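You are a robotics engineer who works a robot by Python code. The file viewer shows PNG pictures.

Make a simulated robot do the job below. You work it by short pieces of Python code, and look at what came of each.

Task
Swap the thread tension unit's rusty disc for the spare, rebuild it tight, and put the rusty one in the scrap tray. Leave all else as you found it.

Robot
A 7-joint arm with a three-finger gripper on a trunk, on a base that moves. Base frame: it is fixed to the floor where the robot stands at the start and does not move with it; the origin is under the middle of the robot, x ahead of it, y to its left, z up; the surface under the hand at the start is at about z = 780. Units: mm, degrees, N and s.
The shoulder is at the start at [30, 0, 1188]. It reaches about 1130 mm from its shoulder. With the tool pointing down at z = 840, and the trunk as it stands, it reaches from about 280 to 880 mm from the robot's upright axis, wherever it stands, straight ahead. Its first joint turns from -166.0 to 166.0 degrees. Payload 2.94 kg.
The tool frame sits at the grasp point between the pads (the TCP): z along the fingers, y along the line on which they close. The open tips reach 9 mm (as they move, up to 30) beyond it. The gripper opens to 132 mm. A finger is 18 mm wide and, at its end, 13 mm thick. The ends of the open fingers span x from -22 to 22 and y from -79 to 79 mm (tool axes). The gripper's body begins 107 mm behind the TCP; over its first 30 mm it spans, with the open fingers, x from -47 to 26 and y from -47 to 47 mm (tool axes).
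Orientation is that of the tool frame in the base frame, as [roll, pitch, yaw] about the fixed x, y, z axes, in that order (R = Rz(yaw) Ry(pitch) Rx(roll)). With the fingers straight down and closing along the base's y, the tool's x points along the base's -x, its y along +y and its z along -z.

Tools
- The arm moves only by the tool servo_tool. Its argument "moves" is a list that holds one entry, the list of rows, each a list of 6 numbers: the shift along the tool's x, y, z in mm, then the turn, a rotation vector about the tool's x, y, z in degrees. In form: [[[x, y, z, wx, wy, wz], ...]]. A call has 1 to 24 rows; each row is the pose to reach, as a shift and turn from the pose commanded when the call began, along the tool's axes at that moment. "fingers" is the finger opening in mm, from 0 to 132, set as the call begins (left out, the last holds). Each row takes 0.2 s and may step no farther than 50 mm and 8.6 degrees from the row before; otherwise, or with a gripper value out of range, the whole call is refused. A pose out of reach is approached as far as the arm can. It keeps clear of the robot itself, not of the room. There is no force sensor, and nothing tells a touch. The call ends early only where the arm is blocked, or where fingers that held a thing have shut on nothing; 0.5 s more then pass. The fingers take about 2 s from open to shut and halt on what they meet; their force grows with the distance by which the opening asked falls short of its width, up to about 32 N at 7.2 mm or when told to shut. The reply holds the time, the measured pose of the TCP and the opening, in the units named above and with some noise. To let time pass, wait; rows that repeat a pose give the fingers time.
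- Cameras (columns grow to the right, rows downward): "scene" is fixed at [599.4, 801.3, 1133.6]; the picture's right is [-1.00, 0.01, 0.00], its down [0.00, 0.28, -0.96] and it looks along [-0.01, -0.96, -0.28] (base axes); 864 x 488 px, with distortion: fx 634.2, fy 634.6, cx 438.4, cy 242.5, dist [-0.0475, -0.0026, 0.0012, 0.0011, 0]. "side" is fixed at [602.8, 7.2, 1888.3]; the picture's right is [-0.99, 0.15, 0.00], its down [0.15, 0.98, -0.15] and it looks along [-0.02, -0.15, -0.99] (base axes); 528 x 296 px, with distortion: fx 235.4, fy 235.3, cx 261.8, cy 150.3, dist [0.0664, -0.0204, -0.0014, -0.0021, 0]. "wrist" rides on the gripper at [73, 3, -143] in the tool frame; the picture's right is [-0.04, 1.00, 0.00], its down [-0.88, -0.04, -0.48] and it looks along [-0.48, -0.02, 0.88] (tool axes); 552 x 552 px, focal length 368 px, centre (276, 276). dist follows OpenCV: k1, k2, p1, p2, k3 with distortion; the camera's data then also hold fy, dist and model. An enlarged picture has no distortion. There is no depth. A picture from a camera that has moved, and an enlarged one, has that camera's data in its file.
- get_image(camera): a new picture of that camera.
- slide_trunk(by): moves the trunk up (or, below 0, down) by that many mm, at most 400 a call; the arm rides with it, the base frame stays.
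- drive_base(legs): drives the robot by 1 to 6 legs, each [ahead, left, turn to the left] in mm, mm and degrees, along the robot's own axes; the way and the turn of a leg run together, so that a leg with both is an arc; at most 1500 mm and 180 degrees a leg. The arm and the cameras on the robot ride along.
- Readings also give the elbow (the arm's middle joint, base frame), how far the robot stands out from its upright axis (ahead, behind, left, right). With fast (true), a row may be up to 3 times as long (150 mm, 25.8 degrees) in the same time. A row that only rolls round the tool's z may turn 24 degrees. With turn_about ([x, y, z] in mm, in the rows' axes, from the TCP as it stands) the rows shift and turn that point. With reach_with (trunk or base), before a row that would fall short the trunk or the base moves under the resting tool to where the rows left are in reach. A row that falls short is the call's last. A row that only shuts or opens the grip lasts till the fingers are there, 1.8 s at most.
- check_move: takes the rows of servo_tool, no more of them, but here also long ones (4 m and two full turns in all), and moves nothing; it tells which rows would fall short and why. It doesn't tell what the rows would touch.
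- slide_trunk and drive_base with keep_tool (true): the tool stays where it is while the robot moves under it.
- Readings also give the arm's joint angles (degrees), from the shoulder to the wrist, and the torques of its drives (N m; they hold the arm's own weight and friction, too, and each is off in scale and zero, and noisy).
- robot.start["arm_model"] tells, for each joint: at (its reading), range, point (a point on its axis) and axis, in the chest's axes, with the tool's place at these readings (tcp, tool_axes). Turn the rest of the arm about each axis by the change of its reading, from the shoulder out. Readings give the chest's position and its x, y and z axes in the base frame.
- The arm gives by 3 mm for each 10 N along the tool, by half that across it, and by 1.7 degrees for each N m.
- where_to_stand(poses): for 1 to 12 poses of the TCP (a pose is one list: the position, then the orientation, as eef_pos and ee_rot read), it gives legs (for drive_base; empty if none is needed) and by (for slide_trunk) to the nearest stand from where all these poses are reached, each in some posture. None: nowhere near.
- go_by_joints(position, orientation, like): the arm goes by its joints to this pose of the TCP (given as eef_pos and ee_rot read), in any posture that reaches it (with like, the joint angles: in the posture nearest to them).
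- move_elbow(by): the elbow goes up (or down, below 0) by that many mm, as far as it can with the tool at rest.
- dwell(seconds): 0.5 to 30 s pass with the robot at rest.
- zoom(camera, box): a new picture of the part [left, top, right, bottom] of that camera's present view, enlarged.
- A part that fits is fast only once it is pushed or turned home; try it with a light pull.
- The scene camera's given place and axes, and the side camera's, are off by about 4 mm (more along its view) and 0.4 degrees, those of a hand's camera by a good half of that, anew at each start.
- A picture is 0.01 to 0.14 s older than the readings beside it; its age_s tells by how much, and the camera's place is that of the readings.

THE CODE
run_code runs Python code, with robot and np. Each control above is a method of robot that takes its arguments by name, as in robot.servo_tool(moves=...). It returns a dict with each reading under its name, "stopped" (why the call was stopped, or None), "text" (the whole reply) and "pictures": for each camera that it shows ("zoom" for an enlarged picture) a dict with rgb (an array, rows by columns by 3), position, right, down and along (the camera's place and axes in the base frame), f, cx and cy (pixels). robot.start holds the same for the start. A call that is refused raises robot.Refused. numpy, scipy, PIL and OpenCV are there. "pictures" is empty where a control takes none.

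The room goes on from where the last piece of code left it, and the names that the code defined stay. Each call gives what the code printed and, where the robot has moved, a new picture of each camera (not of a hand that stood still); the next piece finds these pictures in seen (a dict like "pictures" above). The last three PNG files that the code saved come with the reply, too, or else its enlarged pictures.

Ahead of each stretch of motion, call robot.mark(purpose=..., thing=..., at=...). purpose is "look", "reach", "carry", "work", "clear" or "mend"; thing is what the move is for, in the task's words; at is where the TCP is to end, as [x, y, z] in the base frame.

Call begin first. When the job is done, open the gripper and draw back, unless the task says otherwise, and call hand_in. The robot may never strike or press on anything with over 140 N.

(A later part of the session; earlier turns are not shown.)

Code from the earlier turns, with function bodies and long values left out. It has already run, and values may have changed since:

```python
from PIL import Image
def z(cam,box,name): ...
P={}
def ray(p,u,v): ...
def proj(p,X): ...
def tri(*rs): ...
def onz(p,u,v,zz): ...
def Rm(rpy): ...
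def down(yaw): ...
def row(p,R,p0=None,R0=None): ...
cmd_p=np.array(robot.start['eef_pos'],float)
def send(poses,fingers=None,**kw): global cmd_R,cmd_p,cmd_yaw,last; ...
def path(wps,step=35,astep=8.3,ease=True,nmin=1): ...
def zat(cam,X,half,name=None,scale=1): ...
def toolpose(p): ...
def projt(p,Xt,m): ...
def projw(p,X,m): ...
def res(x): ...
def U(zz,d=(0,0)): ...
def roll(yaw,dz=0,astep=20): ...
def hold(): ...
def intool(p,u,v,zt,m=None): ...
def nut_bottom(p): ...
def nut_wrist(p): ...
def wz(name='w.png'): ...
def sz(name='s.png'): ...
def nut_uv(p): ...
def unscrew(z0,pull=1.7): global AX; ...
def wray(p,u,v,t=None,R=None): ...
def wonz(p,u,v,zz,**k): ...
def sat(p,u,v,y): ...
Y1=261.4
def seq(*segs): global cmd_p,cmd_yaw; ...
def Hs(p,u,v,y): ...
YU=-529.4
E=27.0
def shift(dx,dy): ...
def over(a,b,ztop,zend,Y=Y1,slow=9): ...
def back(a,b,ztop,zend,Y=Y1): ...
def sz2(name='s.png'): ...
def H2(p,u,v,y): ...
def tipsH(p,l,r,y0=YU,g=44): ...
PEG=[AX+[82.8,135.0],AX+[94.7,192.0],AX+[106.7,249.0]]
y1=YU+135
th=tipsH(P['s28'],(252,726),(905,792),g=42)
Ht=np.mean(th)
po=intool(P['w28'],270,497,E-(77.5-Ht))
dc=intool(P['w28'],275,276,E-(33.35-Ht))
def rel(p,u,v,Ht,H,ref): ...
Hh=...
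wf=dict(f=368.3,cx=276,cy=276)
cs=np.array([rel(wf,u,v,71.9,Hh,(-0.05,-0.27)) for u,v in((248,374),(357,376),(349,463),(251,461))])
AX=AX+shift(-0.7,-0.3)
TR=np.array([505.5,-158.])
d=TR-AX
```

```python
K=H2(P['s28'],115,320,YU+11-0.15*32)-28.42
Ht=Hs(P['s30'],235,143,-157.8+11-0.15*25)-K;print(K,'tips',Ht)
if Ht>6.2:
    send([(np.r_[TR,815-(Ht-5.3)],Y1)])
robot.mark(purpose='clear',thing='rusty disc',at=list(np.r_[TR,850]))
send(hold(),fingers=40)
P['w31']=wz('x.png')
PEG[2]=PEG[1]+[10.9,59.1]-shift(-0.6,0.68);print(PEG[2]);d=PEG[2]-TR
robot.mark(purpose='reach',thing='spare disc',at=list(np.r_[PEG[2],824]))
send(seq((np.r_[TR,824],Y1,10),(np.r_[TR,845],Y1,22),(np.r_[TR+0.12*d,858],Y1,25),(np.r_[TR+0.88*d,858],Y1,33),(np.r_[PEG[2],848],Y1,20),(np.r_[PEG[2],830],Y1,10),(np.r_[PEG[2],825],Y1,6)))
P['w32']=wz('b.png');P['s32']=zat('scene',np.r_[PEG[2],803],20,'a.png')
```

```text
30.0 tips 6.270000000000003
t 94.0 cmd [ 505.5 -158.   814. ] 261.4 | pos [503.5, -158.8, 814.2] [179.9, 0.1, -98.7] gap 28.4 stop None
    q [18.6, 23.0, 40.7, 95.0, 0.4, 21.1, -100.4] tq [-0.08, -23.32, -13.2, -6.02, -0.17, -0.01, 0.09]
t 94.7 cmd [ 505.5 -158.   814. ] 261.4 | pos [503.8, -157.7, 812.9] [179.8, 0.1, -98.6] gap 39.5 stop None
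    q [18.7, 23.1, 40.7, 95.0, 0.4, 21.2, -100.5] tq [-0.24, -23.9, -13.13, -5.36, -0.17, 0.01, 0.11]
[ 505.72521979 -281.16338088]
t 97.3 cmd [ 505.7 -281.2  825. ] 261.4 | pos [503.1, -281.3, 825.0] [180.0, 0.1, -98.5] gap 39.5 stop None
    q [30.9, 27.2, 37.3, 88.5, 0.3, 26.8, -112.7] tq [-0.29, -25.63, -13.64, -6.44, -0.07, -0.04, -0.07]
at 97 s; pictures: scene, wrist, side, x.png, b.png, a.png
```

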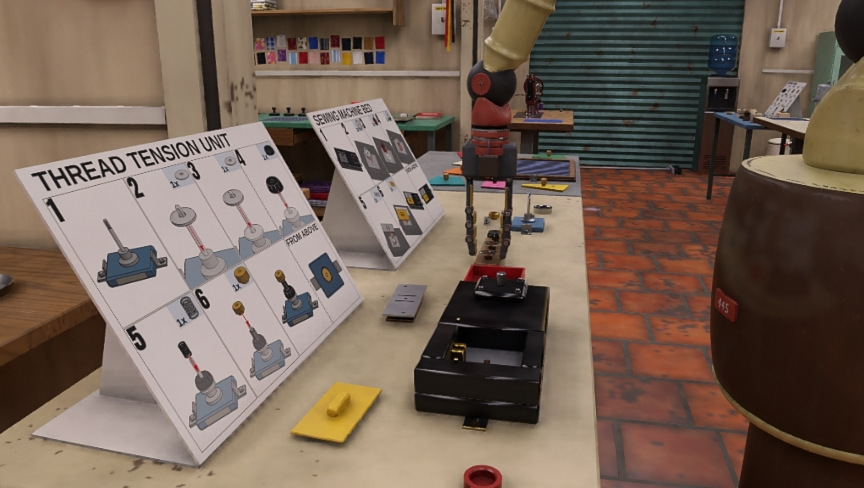

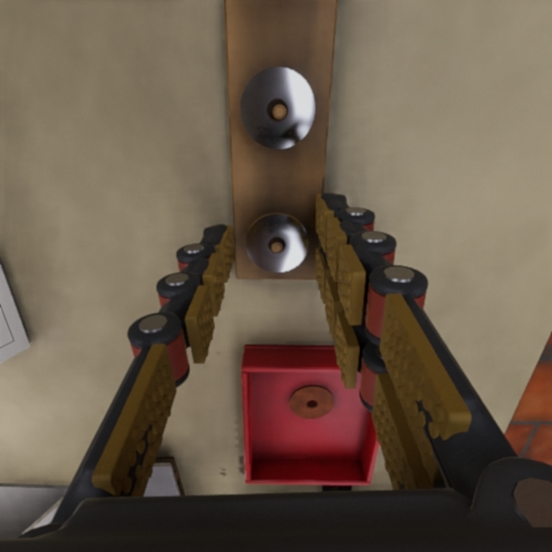

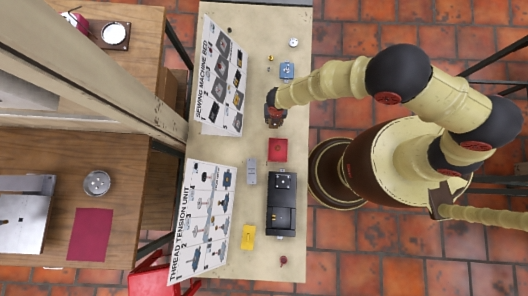

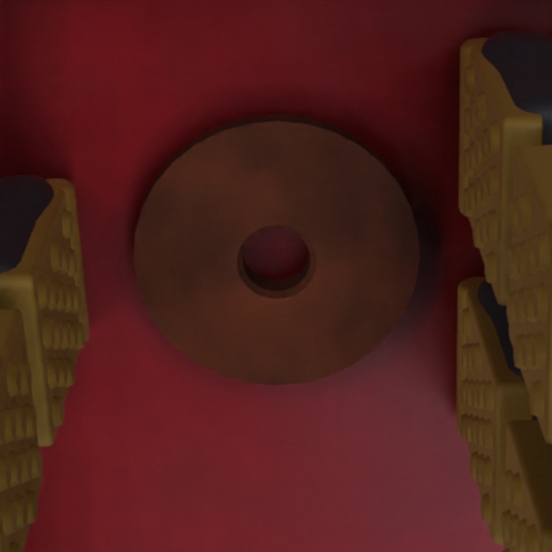

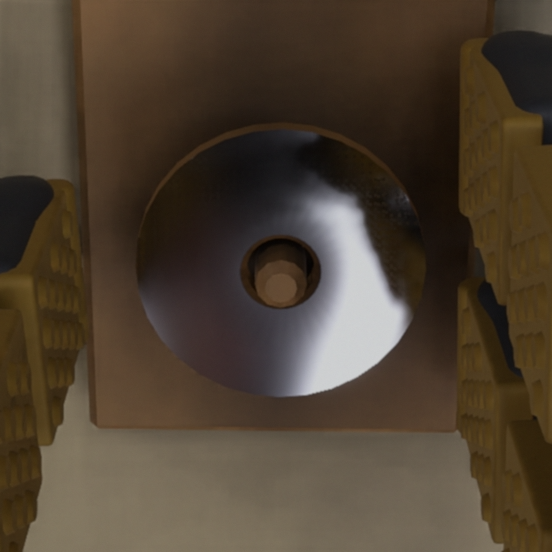

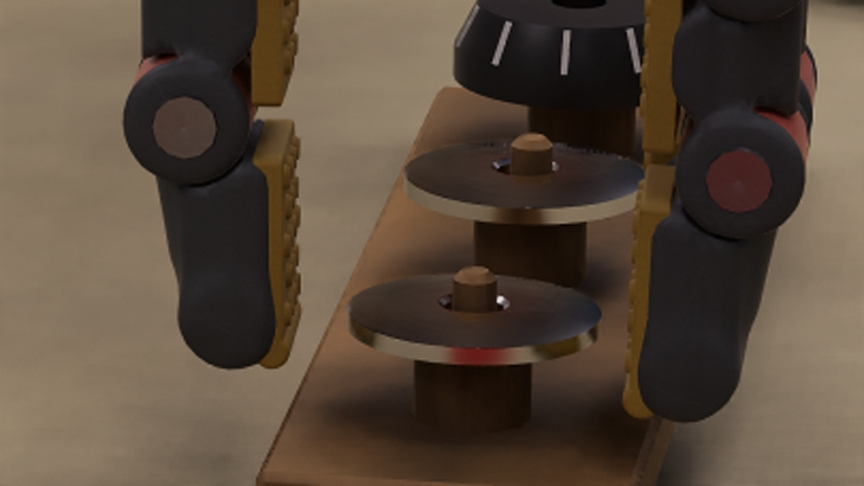

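```python
y3=YU+249.8
Ht=np.mean([Hs(P['s32'],272,368,y3+8.5-3.2),Hs(P['s32'],637,418,y3+21.3+3.2)]);Hd=Hs(P['s32'],475,302,y3)
print(Ht,Hd,intool(P['w32'],280,271.5,E-(Hd-Ht)))
PEG[2]=PEG[2]+shift(0,0.2)
zg=825-(5.2-(Hd-Ht));print(zg)
send([(np.r_[PEG[2],zg],Y1)],fingers=24.5)
if last['finger_gap']>30: send(hold(),fingers=24.5)
assert 26<last['finger_gap']<30.5
AX=np.array([398.7,-530.6])
robot.mark(purpose='carry',thing='spare disc',at=list(U(837.3)))
def topost(a,zend,z0):
    a=np.array(a,float);d=AX-a
    return seq((np.r_[a,z0+4],Y1,4),(np.r_[a,z0+14],Y1,6),(np.r_[a,z0+30],Y1,16),(np.r_[a+0.08*d,z0+52],Y1,30),(np.r_[a+0.45*d,zend+12],Y1,38),(np.r_[a+0.85*d,zend+12],Y1,38),(np.r_[a+0.96*d,zend+10],Y1,32),(U(zend+6),Y1,14),(U(zend),Y1,3))
send(topost(PEG[2],887.3,zg))
def sz3(name='s.png'):
    p=robot.zoom(camera='scene',box=[519,184,539,200])['pictures']['zoom']
    Image.fromarray(p['rgb']).resize((1728,972),Image.BICUBIC).crop((264,0,1464,972)).save(name);return p
P['w33']=wz('b.png');P['s33']=sz3('a.png')
```

```text
15.83 22.35 [-0.1   1.   20.48]
826.32
t 98.1 cmd [ 505.5 -281.1  826.3] 261.4 | pos [503.2, -281.4, 826.4] [179.9, 0.2, -98.5] gap 28.4 stop None
    q [30.9, 27.1, 37.3, 88.5, 0.4, 27.0, -112.7] tq [-0.15, -25.56, -13.99, -6.12, -0.21, -0.01, 0.03]
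t 102.5 cmd [ 398.7 -530.6  887.3] 261.4 | pos [397.0, -529.5, 887.2] [179.9, 0.0, -98.6] gap 28.4 stop None
    q [55.4, 32.6, 29.5, 77.1, 0.0, 40.6, -136.9] tq [-0.28, -29.45, -15.8, -8.33, -0.18, 0.05, -0.02]
at 102 s; pictures: scene, wrist, side, b.png, a.png
```

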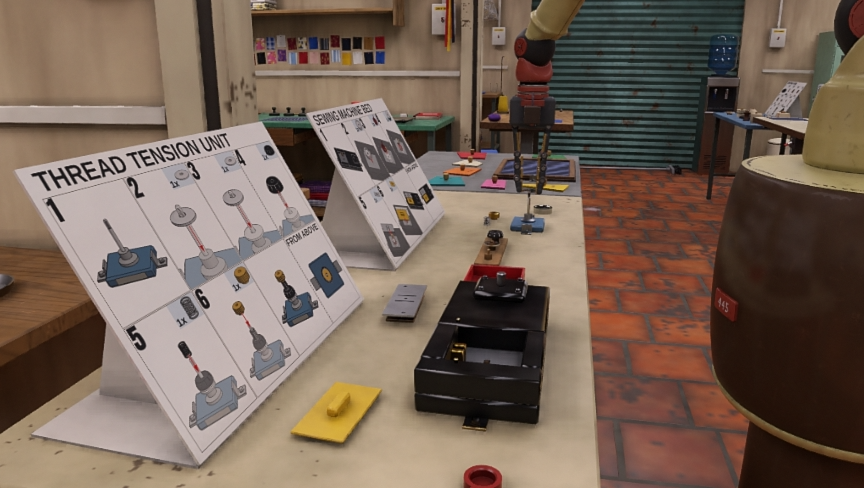

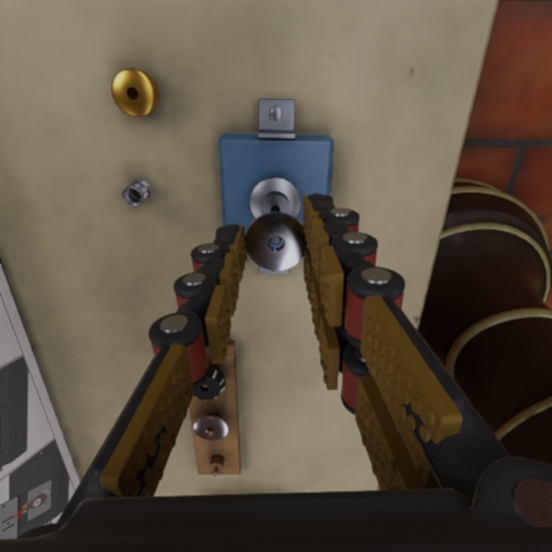

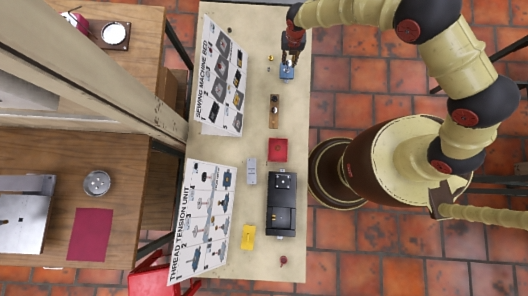

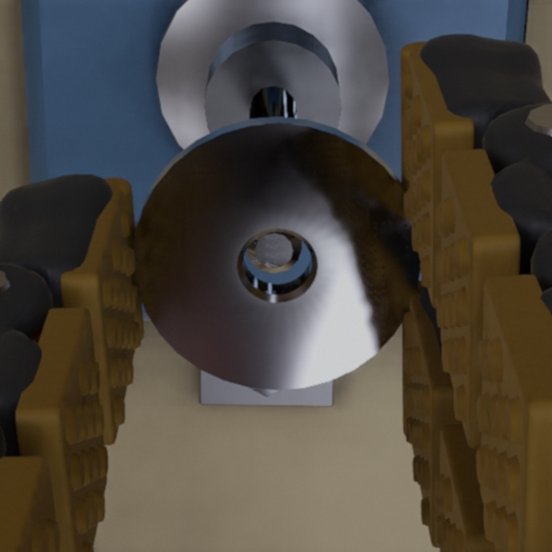

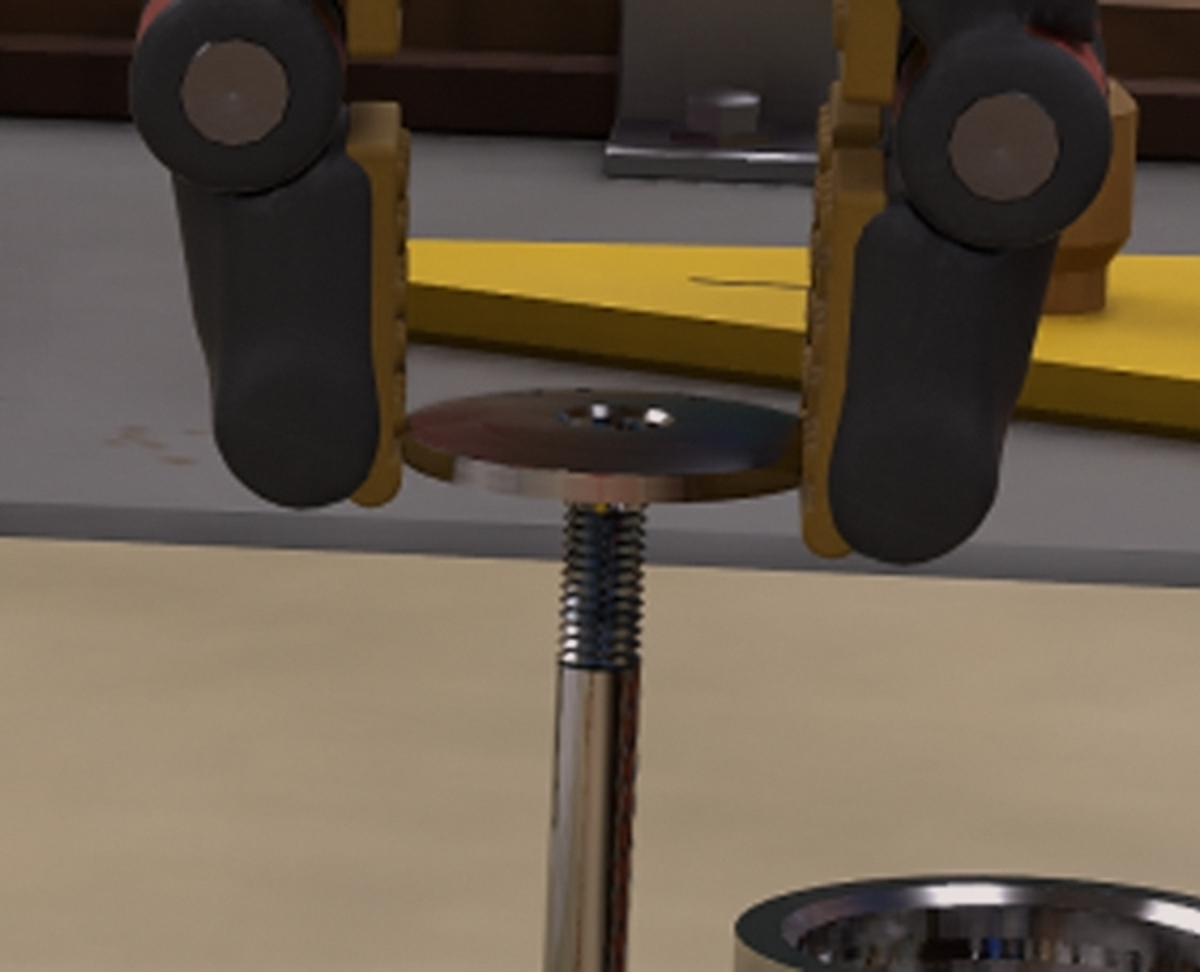

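```python
Ht=np.mean(tipsH(P['s33'],(372,507),(830,558),g=28));Hd=H2(P['s33'],614,417,YU)
hole=intool(P['w33'],277.5,265.5,E-(Hd-Ht));po=intool(P['w33'],274,250,E-(77.5-Ht));print(Ht,Hd,hole,po)
dx,dy=(po-hole)[:2];print(dx,dy);assert abs(dx)<1.5 and abs(dy)<1.5
AX=AX+shift(0.8*dx,0.8*dy)
ze=887.3-(Hd-33.4)+0.2;print(ze)
robot.mark(purpose='carry',thing='spare disc',at=list(U(ze)))
send(seq((U(878),Y1,2.4)))
P['w34']=wz('b.png');P['s34']=sz3('a.png')
```

```text
77.58 82.74 [-0.    0.75 21.84] [-0.46  0.38 27.08]
-0.46 -0.37
838.16
t 103.6 cmd [ 399.  -530.3  878. ] 261.4 | pos [397.3, -530.1, 877.2] [179.9, 0.1, -98.5] gap 28.4 stop None
    q [55.4, 33.3, 29.8, 76.8, 0.1, 39.9, -136.9] tq [-0.04, -29.4, -16.47, -8.61, -0.14, -0.05, 0.11]
at 104 s; pictures: scene, wrist, side, b.png, a.png
```

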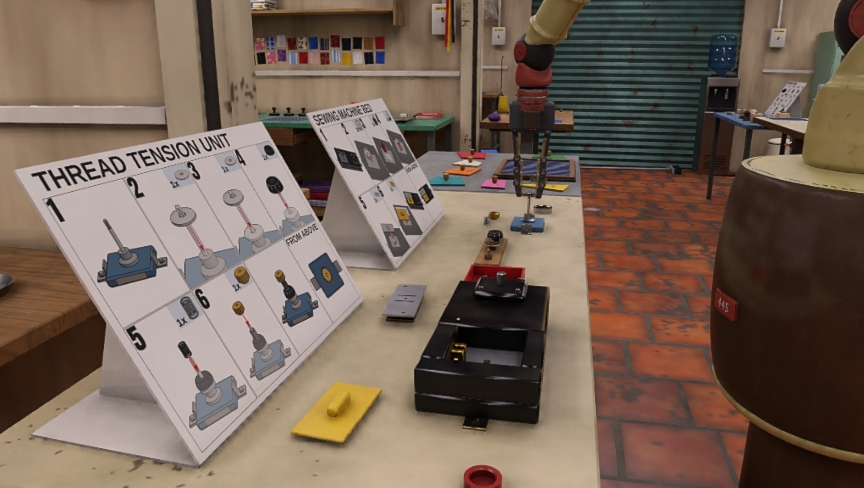

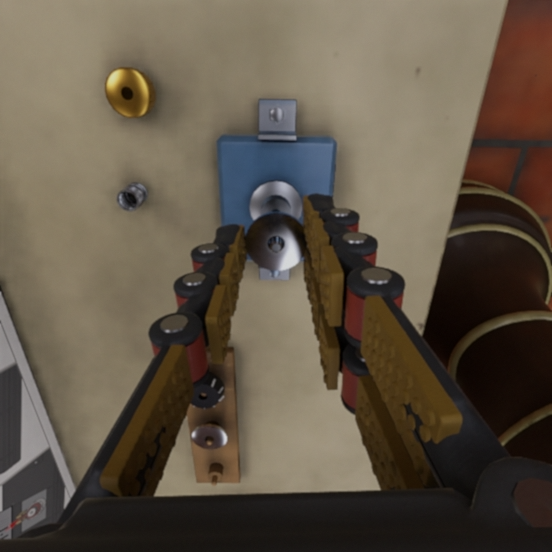

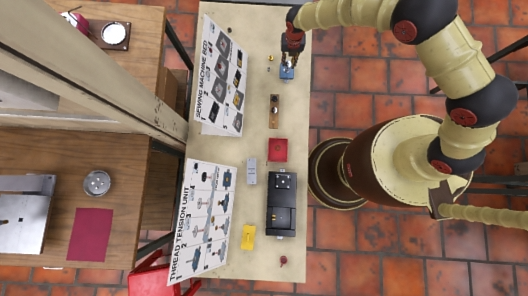

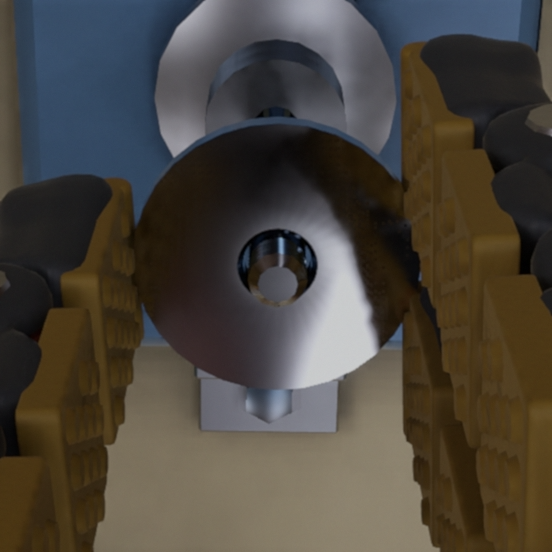

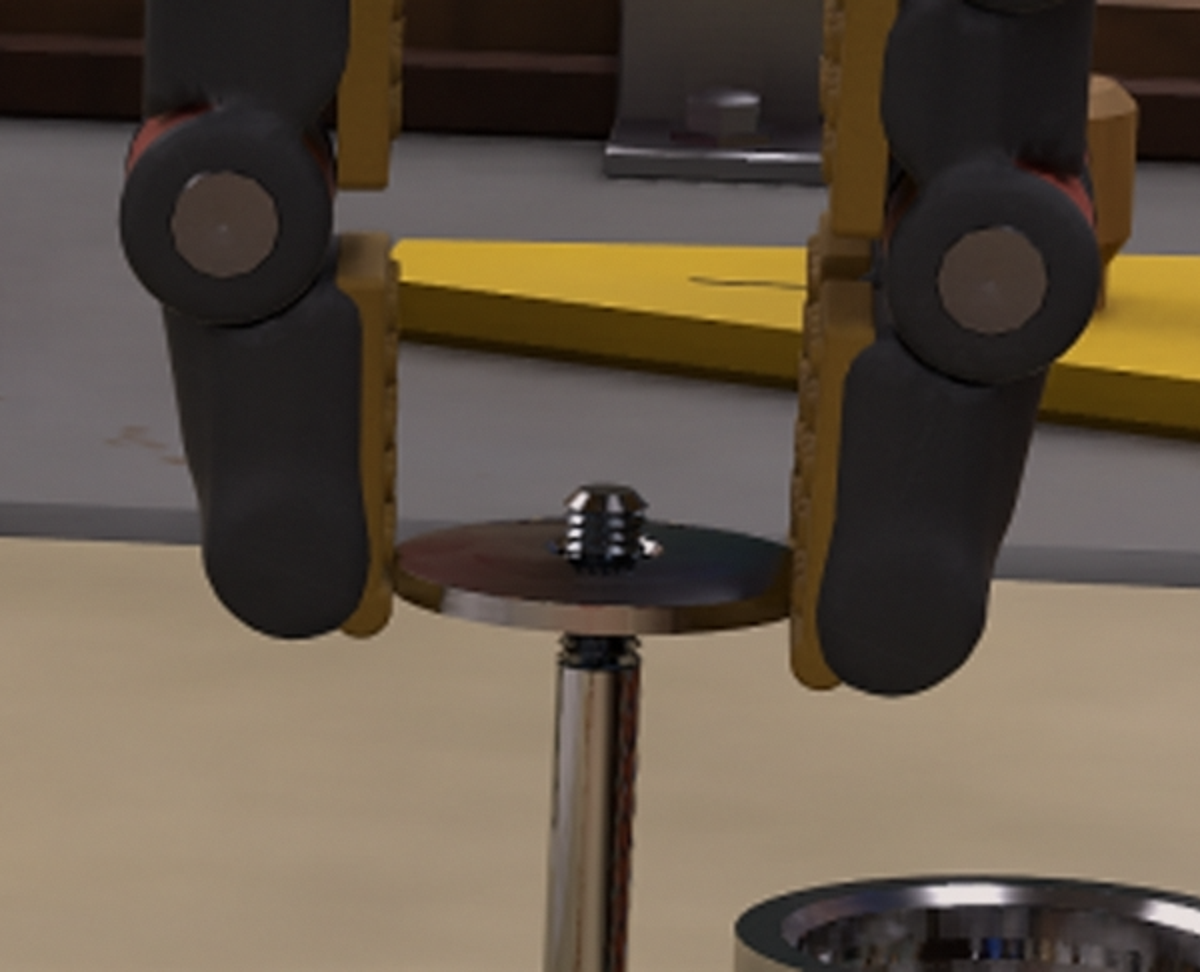

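```python
send(seq((U(ze+4),Y1,7),(U(ze-0.2),Y1,2.2)))
P['s35']=sz2('x.png')
robot.mark(purpose='clear',thing='spare disc',at=list(U(897)))
send(hold(),fingers=42)
def frompost(b,zend,ztop=897):
    b=np.array(b,float);d=b-AX
    return seq((U(cmd_p[2]+8),Y1,9),(U(ztop),Y1,18),(U(ztop+5,0.12*d),Y1,25),(U(ztop,0.6*d),Y1,40),(U(ztop-16,0.92*d),Y1,36),(np.r_[b,ztop-40],Y1,30),(np.r_[b,zend+6],Y1,16),(np.r_[b,zend],Y1,6))
robot.mark(purpose='reach',thing='good tension disc',at=list(np.r_[PEG[1],826.5]))
send(frompost(PEG[1],828))
P['w36']=wz('b.png');P['s36']=zat('scene',np.r_[PEG[1],803],20,'a.png');P['s36u']=sz2('c.png')
```

```text
t 105.5 cmd [ 399.  -530.3  838. ] 261.4 | pos [397.7, -530.1, 838.6] [179.9, 0.0, -98.6] gap 28.4 stop None
    q [55.3, 36.8, 30.8, 75.1, 0.0, 37.1, -136.8] tq [0.21, -29.63, -15.22, -8.08, -0.14, -0.11, 0.11]
t 106.5 cmd [ 399.  -530.3  838. ] 261.4 | pos [397.6, -530.0, 838.6] [179.9, 0.1, -98.5] gap 41.5 stop None
    q [55.3, 36.8, 30.8, 75.1, 0.0, 37.2, -136.8] tq [-0.54, -29.31, -15.7, -8.42, -0.14, 0.02, 0.12]
t 110.0 cmd [ 494.2 -339.6  828. ] 261.4 | pos [490.7, -338.8, 828.9] [179.9, 0.1, -98.6] gap 41.5 stop None
    q [36.4, 28.9, 36.3, 85.3, 0.2, 29.4, -118.0] tq [-0.45, -26.07, -14.61, -7.0, -0.19, 0.02, 0.08]
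at 110 s; pictures: scene, wrist, side, b.png, a.png, c.png
```

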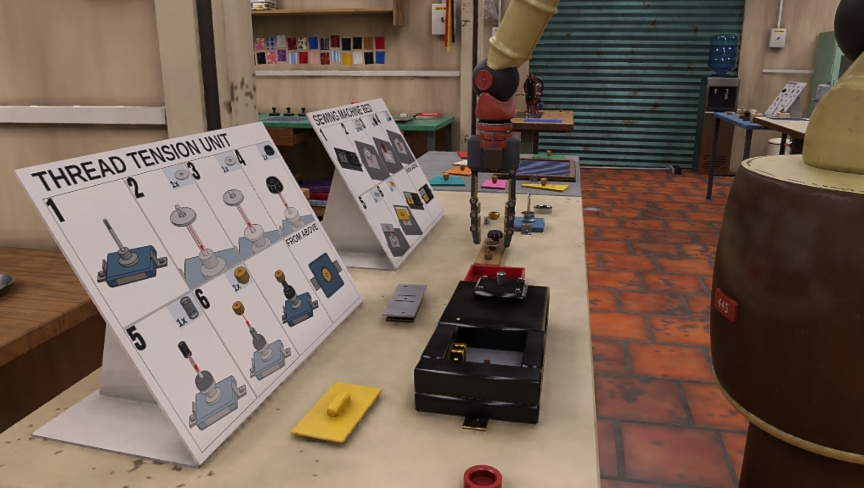

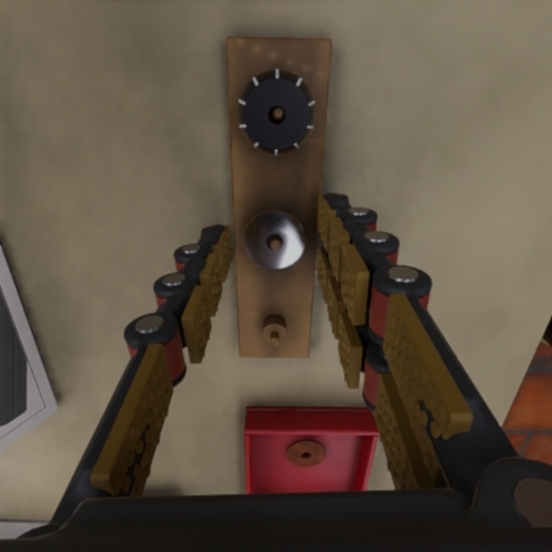

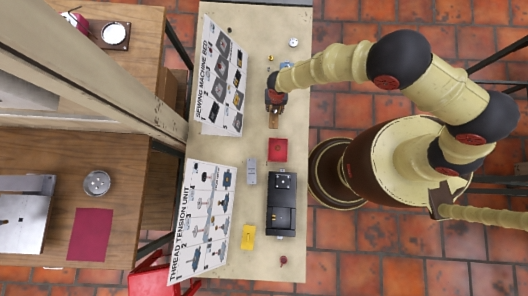

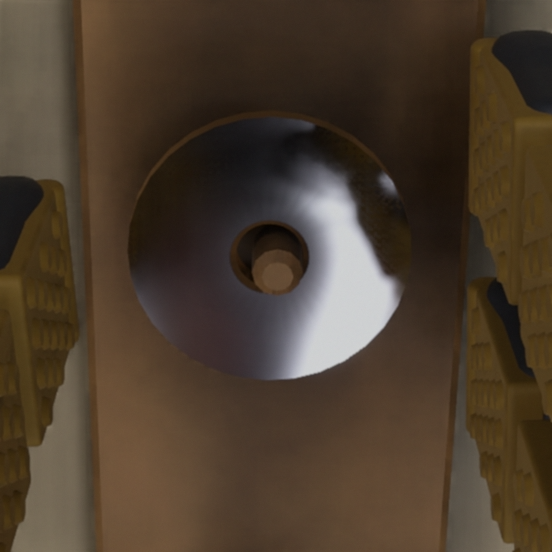

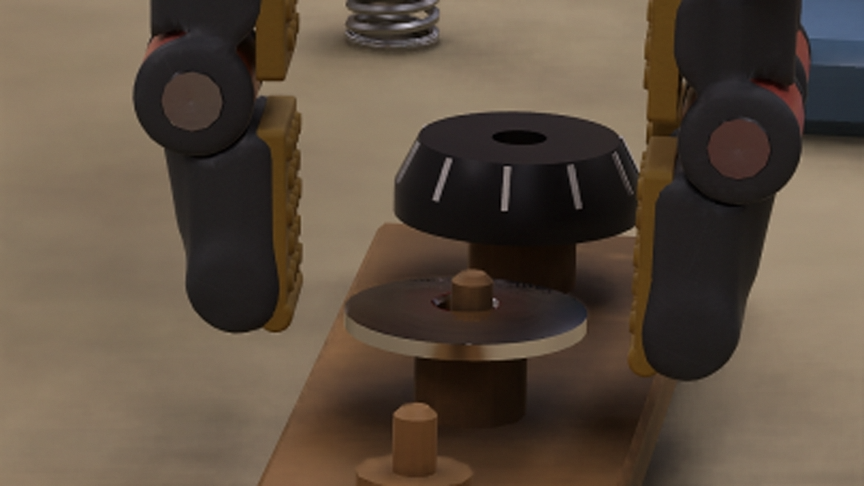

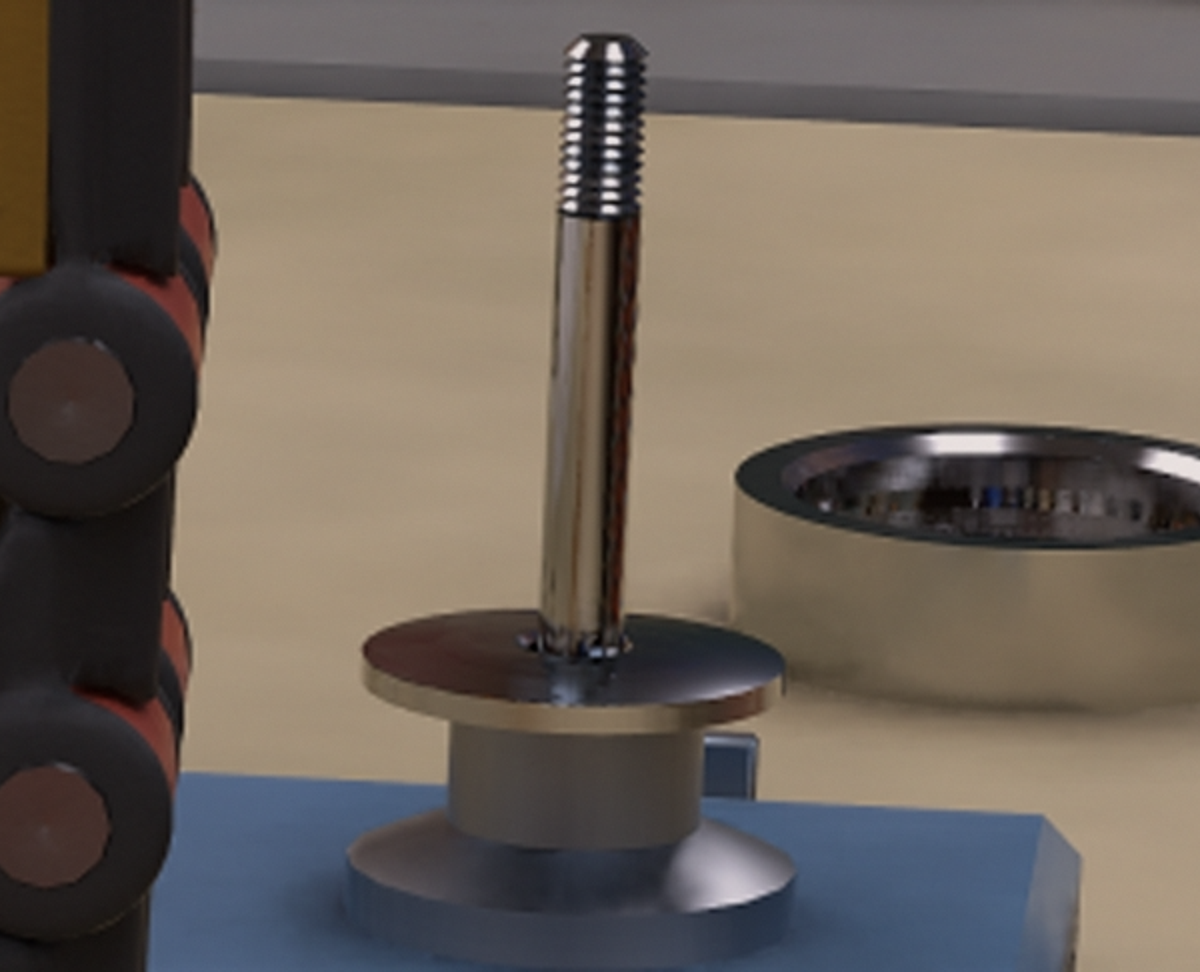

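```python
send([(np.r_[PEG[1],826.3],Y1)])
send(hold(),fingers=24.5)
assert 26<last['finger_gap']<30.5
P['s37']=zat('scene',np.r_[PEG[1],803],20,'c.png')
AX=np.array([398.8,-530.4])
robot.mark(purpose='carry',thing='good tension disc',at=list(U(843)))
send(topost(PEG[1],889,826.3))
P['w38']=wz('b.png');P['s38']=sz3('a.png')
```

```text
t 110.6 cmd [ 494.2 -339.6  826.3] 261.4 | pos [491.3, -338.6, 826.8] [179.9, 0.1, -98.5] gap 41.5 stop None
    q [36.4, 29.2, 36.3, 85.2, 0.1, 29.2, -118.0] tq [-0.14, -27.39, -14.2, -6.94, -0.02, -0.03, -0.02]
t 112.0 cmd [ 494.2 -339.6  826.3] 261.4 | pos [491.0, -338.3, 827.1] [-179.9, 0.3, -98.6] gap 28.5 stop None
    q [36.5, 29.0, 36.5, 85.4, 0.8, 28.9, -118.7] tq [-0.16, -26.26, -14.6, -7.55, -0.17, 0.02, 0.08]
t 115.5 cmd [ 398.8 -530.4  889. ] 261.4 | pos [396.2, -529.4, 889.4] [179.8, 0.1, -98.4] gap 28.5 stop None
    q [55.4, 32.3, 29.8, 76.8, 0.0, 41.0, -136.9] tq [-0.17, -29.13, -15.5, -8.33, -0.17, -0.03, 0.04]
at 115 s; pictures: scene, wrist, side, c.png, b.png, a.png
```

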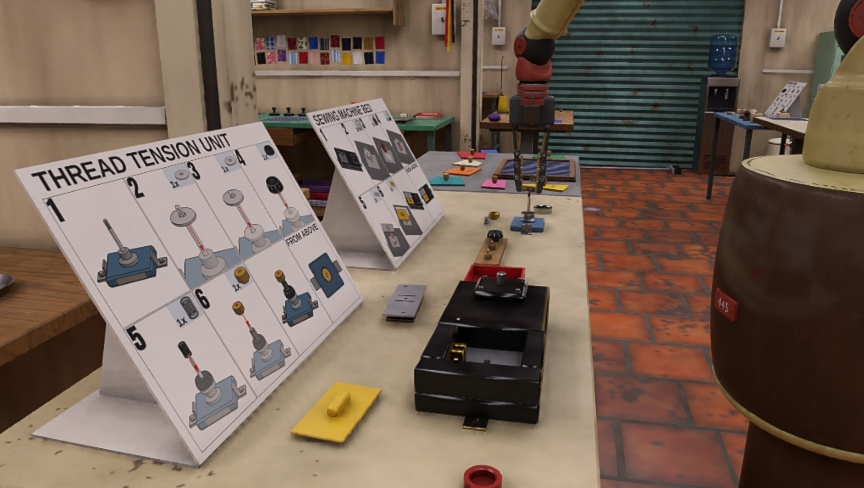

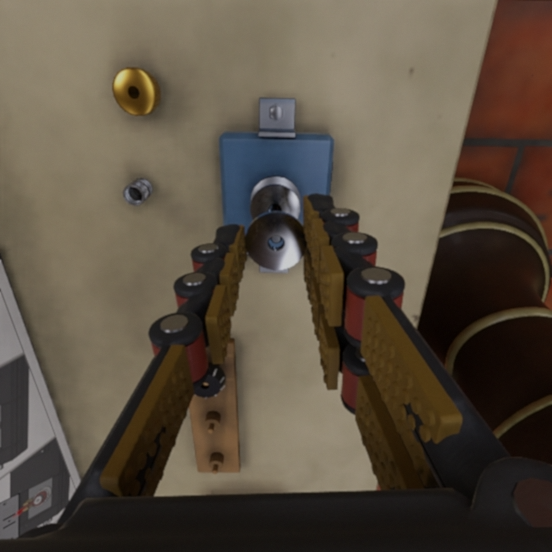

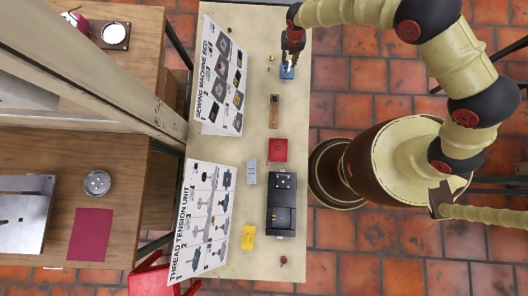

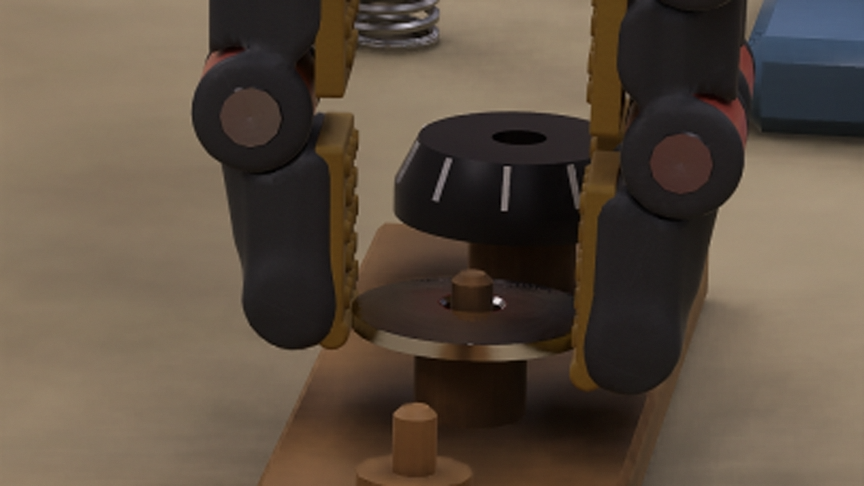

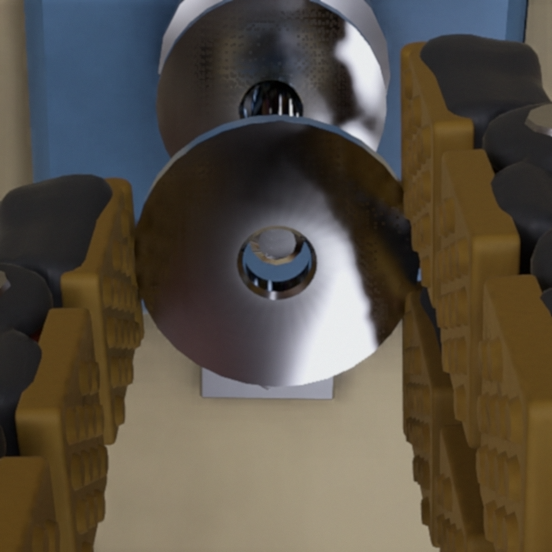

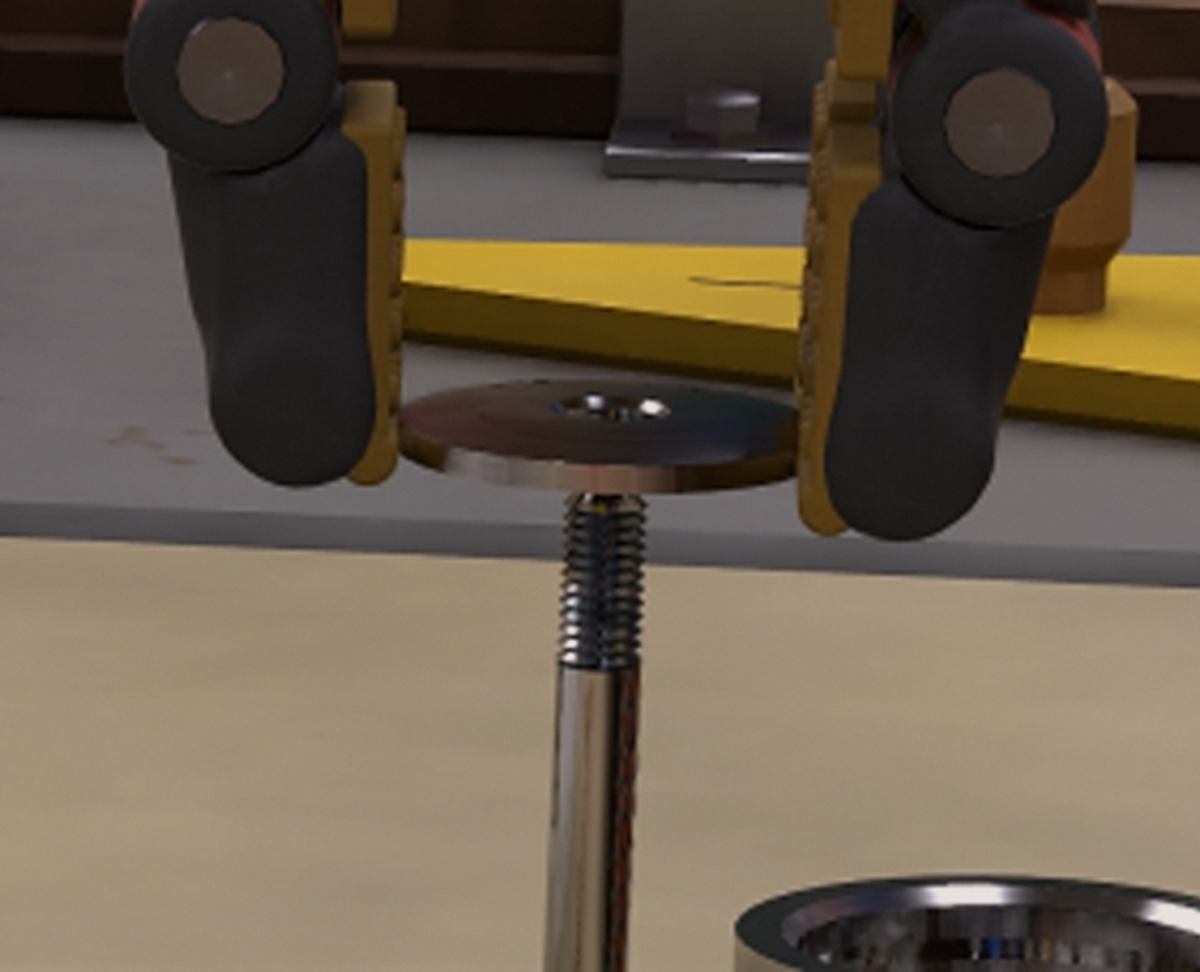

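```python
Ht=np.mean(tipsH(P['s38'],(368,486),(826,536),g=28));Hd=H2(P['s38'],610,407,YU)
hole=intool(P['w38'],277,263,E-(Hd-Ht));po=intool(P['w38'],277,242,E-(77.5-Ht));print(Ht,Hd,hole,po)
dx,dy=(po-hole)[:2];print(dx,dy);assert abs(dx)<0.7 and abs(dy)<0.7
ze=889-(Hd-37.15);print(ze)
send(seq((U(881),Y1,2.7),(U(ze+4),Y1,7),(U(ze),Y1,2.2)))
P['w39']=wz('b.png');P['s39']=sz2('a.png')
```

```text
79.11500000000001 83.47 [-0.07  0.7  22.65] [-0.19  0.72 28.62]
-0.12 0.020000000000000018
842.68
t 117.7 cmd [ 398.8 -530.4  842.7] 261.4 | pos [396.5, -528.9, 843.4] [179.8, 0.1, -98.4] gap 28.5 stop None
    q [55.4, 36.2, 31.1, 75.1, 0.0, 37.6, -136.9] tq [-0.33, -29.27, -15.55, -8.34, -0.12, -0.14, 0.07]
at 118 s; pictures: scene, wrist, side, b.png, a.png
```

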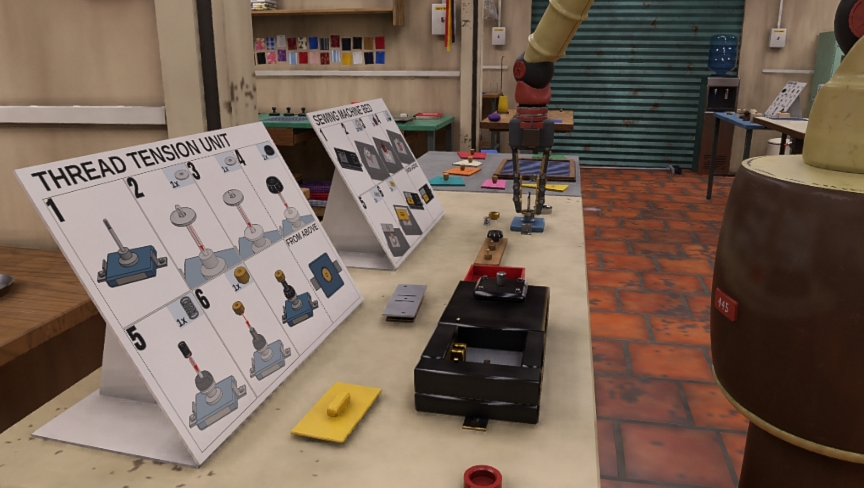

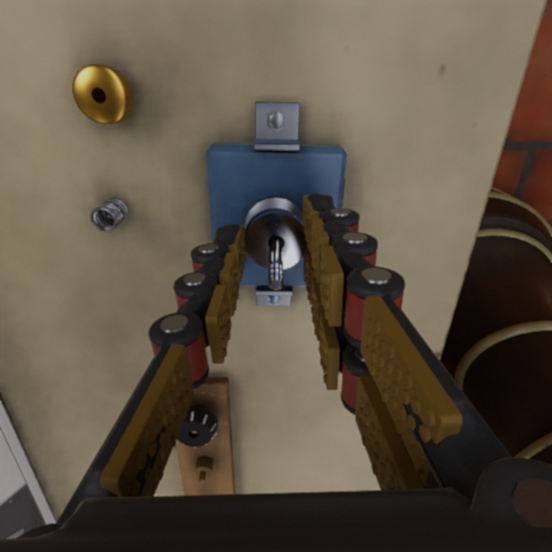

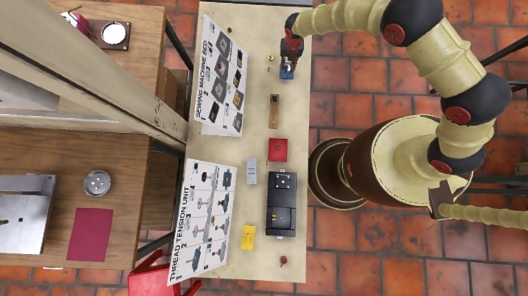

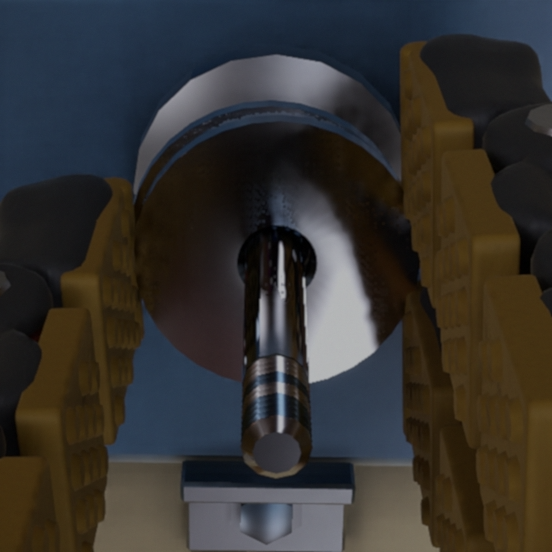

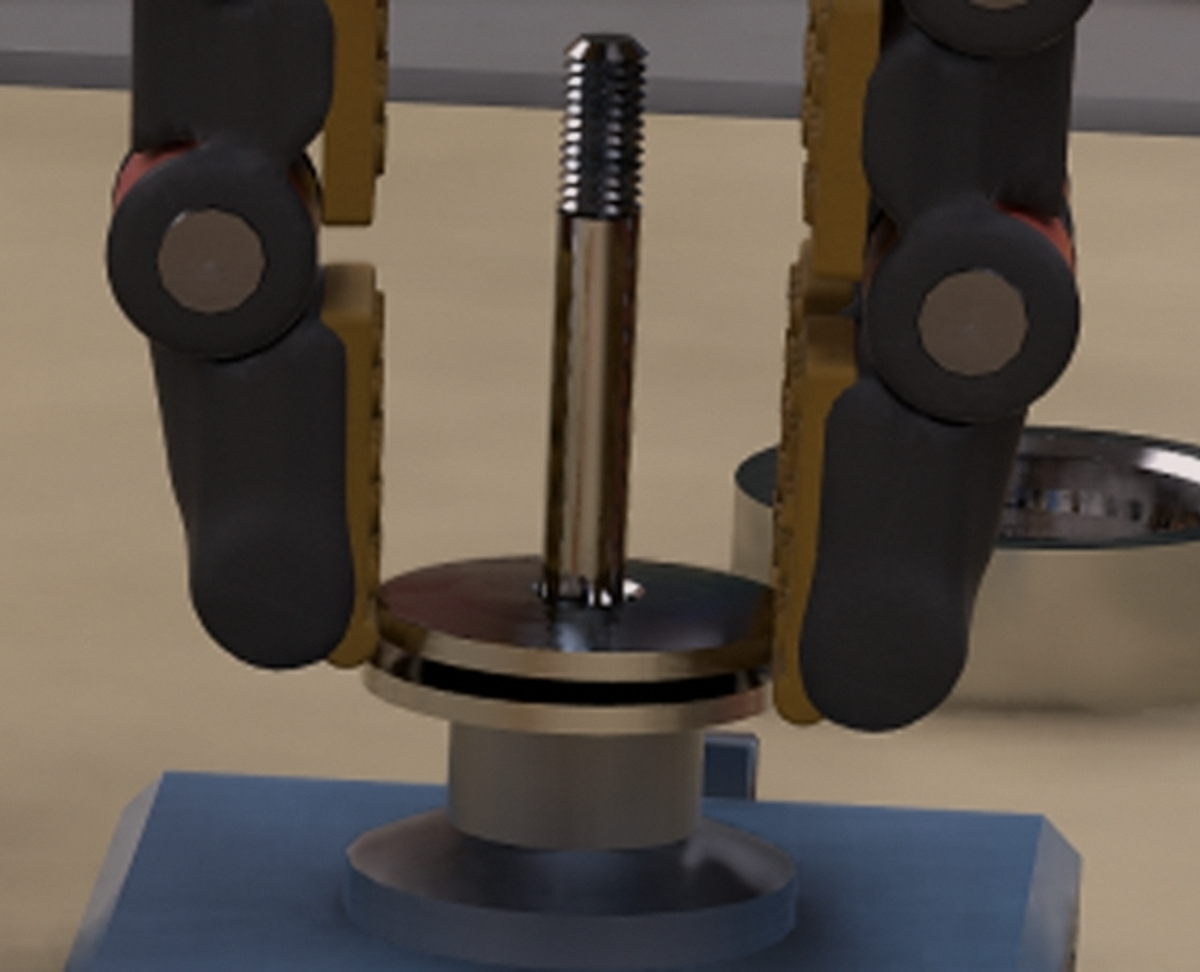

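```python
robot.mark(purpose='clear',thing='good tension disc',at=list(U(897)))
send(hold(),fingers=44)
robot.mark(purpose='reach',thing='tension unit dial',at=list(np.r_[PEG[0],825.5]))
send(frompost(PEG[0],826.2))
P['w40']=wz('b.png');P['s40']=zat('scene',np.r_[PEG[0],803],20,'a.png');P['s40u']=sz2('c.png')
```

```text
t 118.7 cmd [ 398.8 -530.4  842.7] 261.4 | pos [396.6, -529.0, 843.7] [179.9, 0.1, -98.4] gap 43.6 stop None
    q [55.4, 37.0, 29.3, 76.4, 0.0, 37.3, -136.9] tq [-0.2, -29.05, -15.38, -7.91, -0.08, 0.04, 0.08]
t 121.7 cmd [ 481.5 -396.1  826.2] 261.4 | pos [479.7, -395.5, 826.1] [-179.8, -0.1, -98.6] gap 43.6 stop None
    q [41.5, 32.8, 33.3, 82.4, 0.2, 31.3, -123.0] tq [-0.82, -27.89, -14.8, -6.87, -0.28, -0.15, 0.06]
at 122 s; pictures: scene, wrist, side, b.png, a.png, c.png
```

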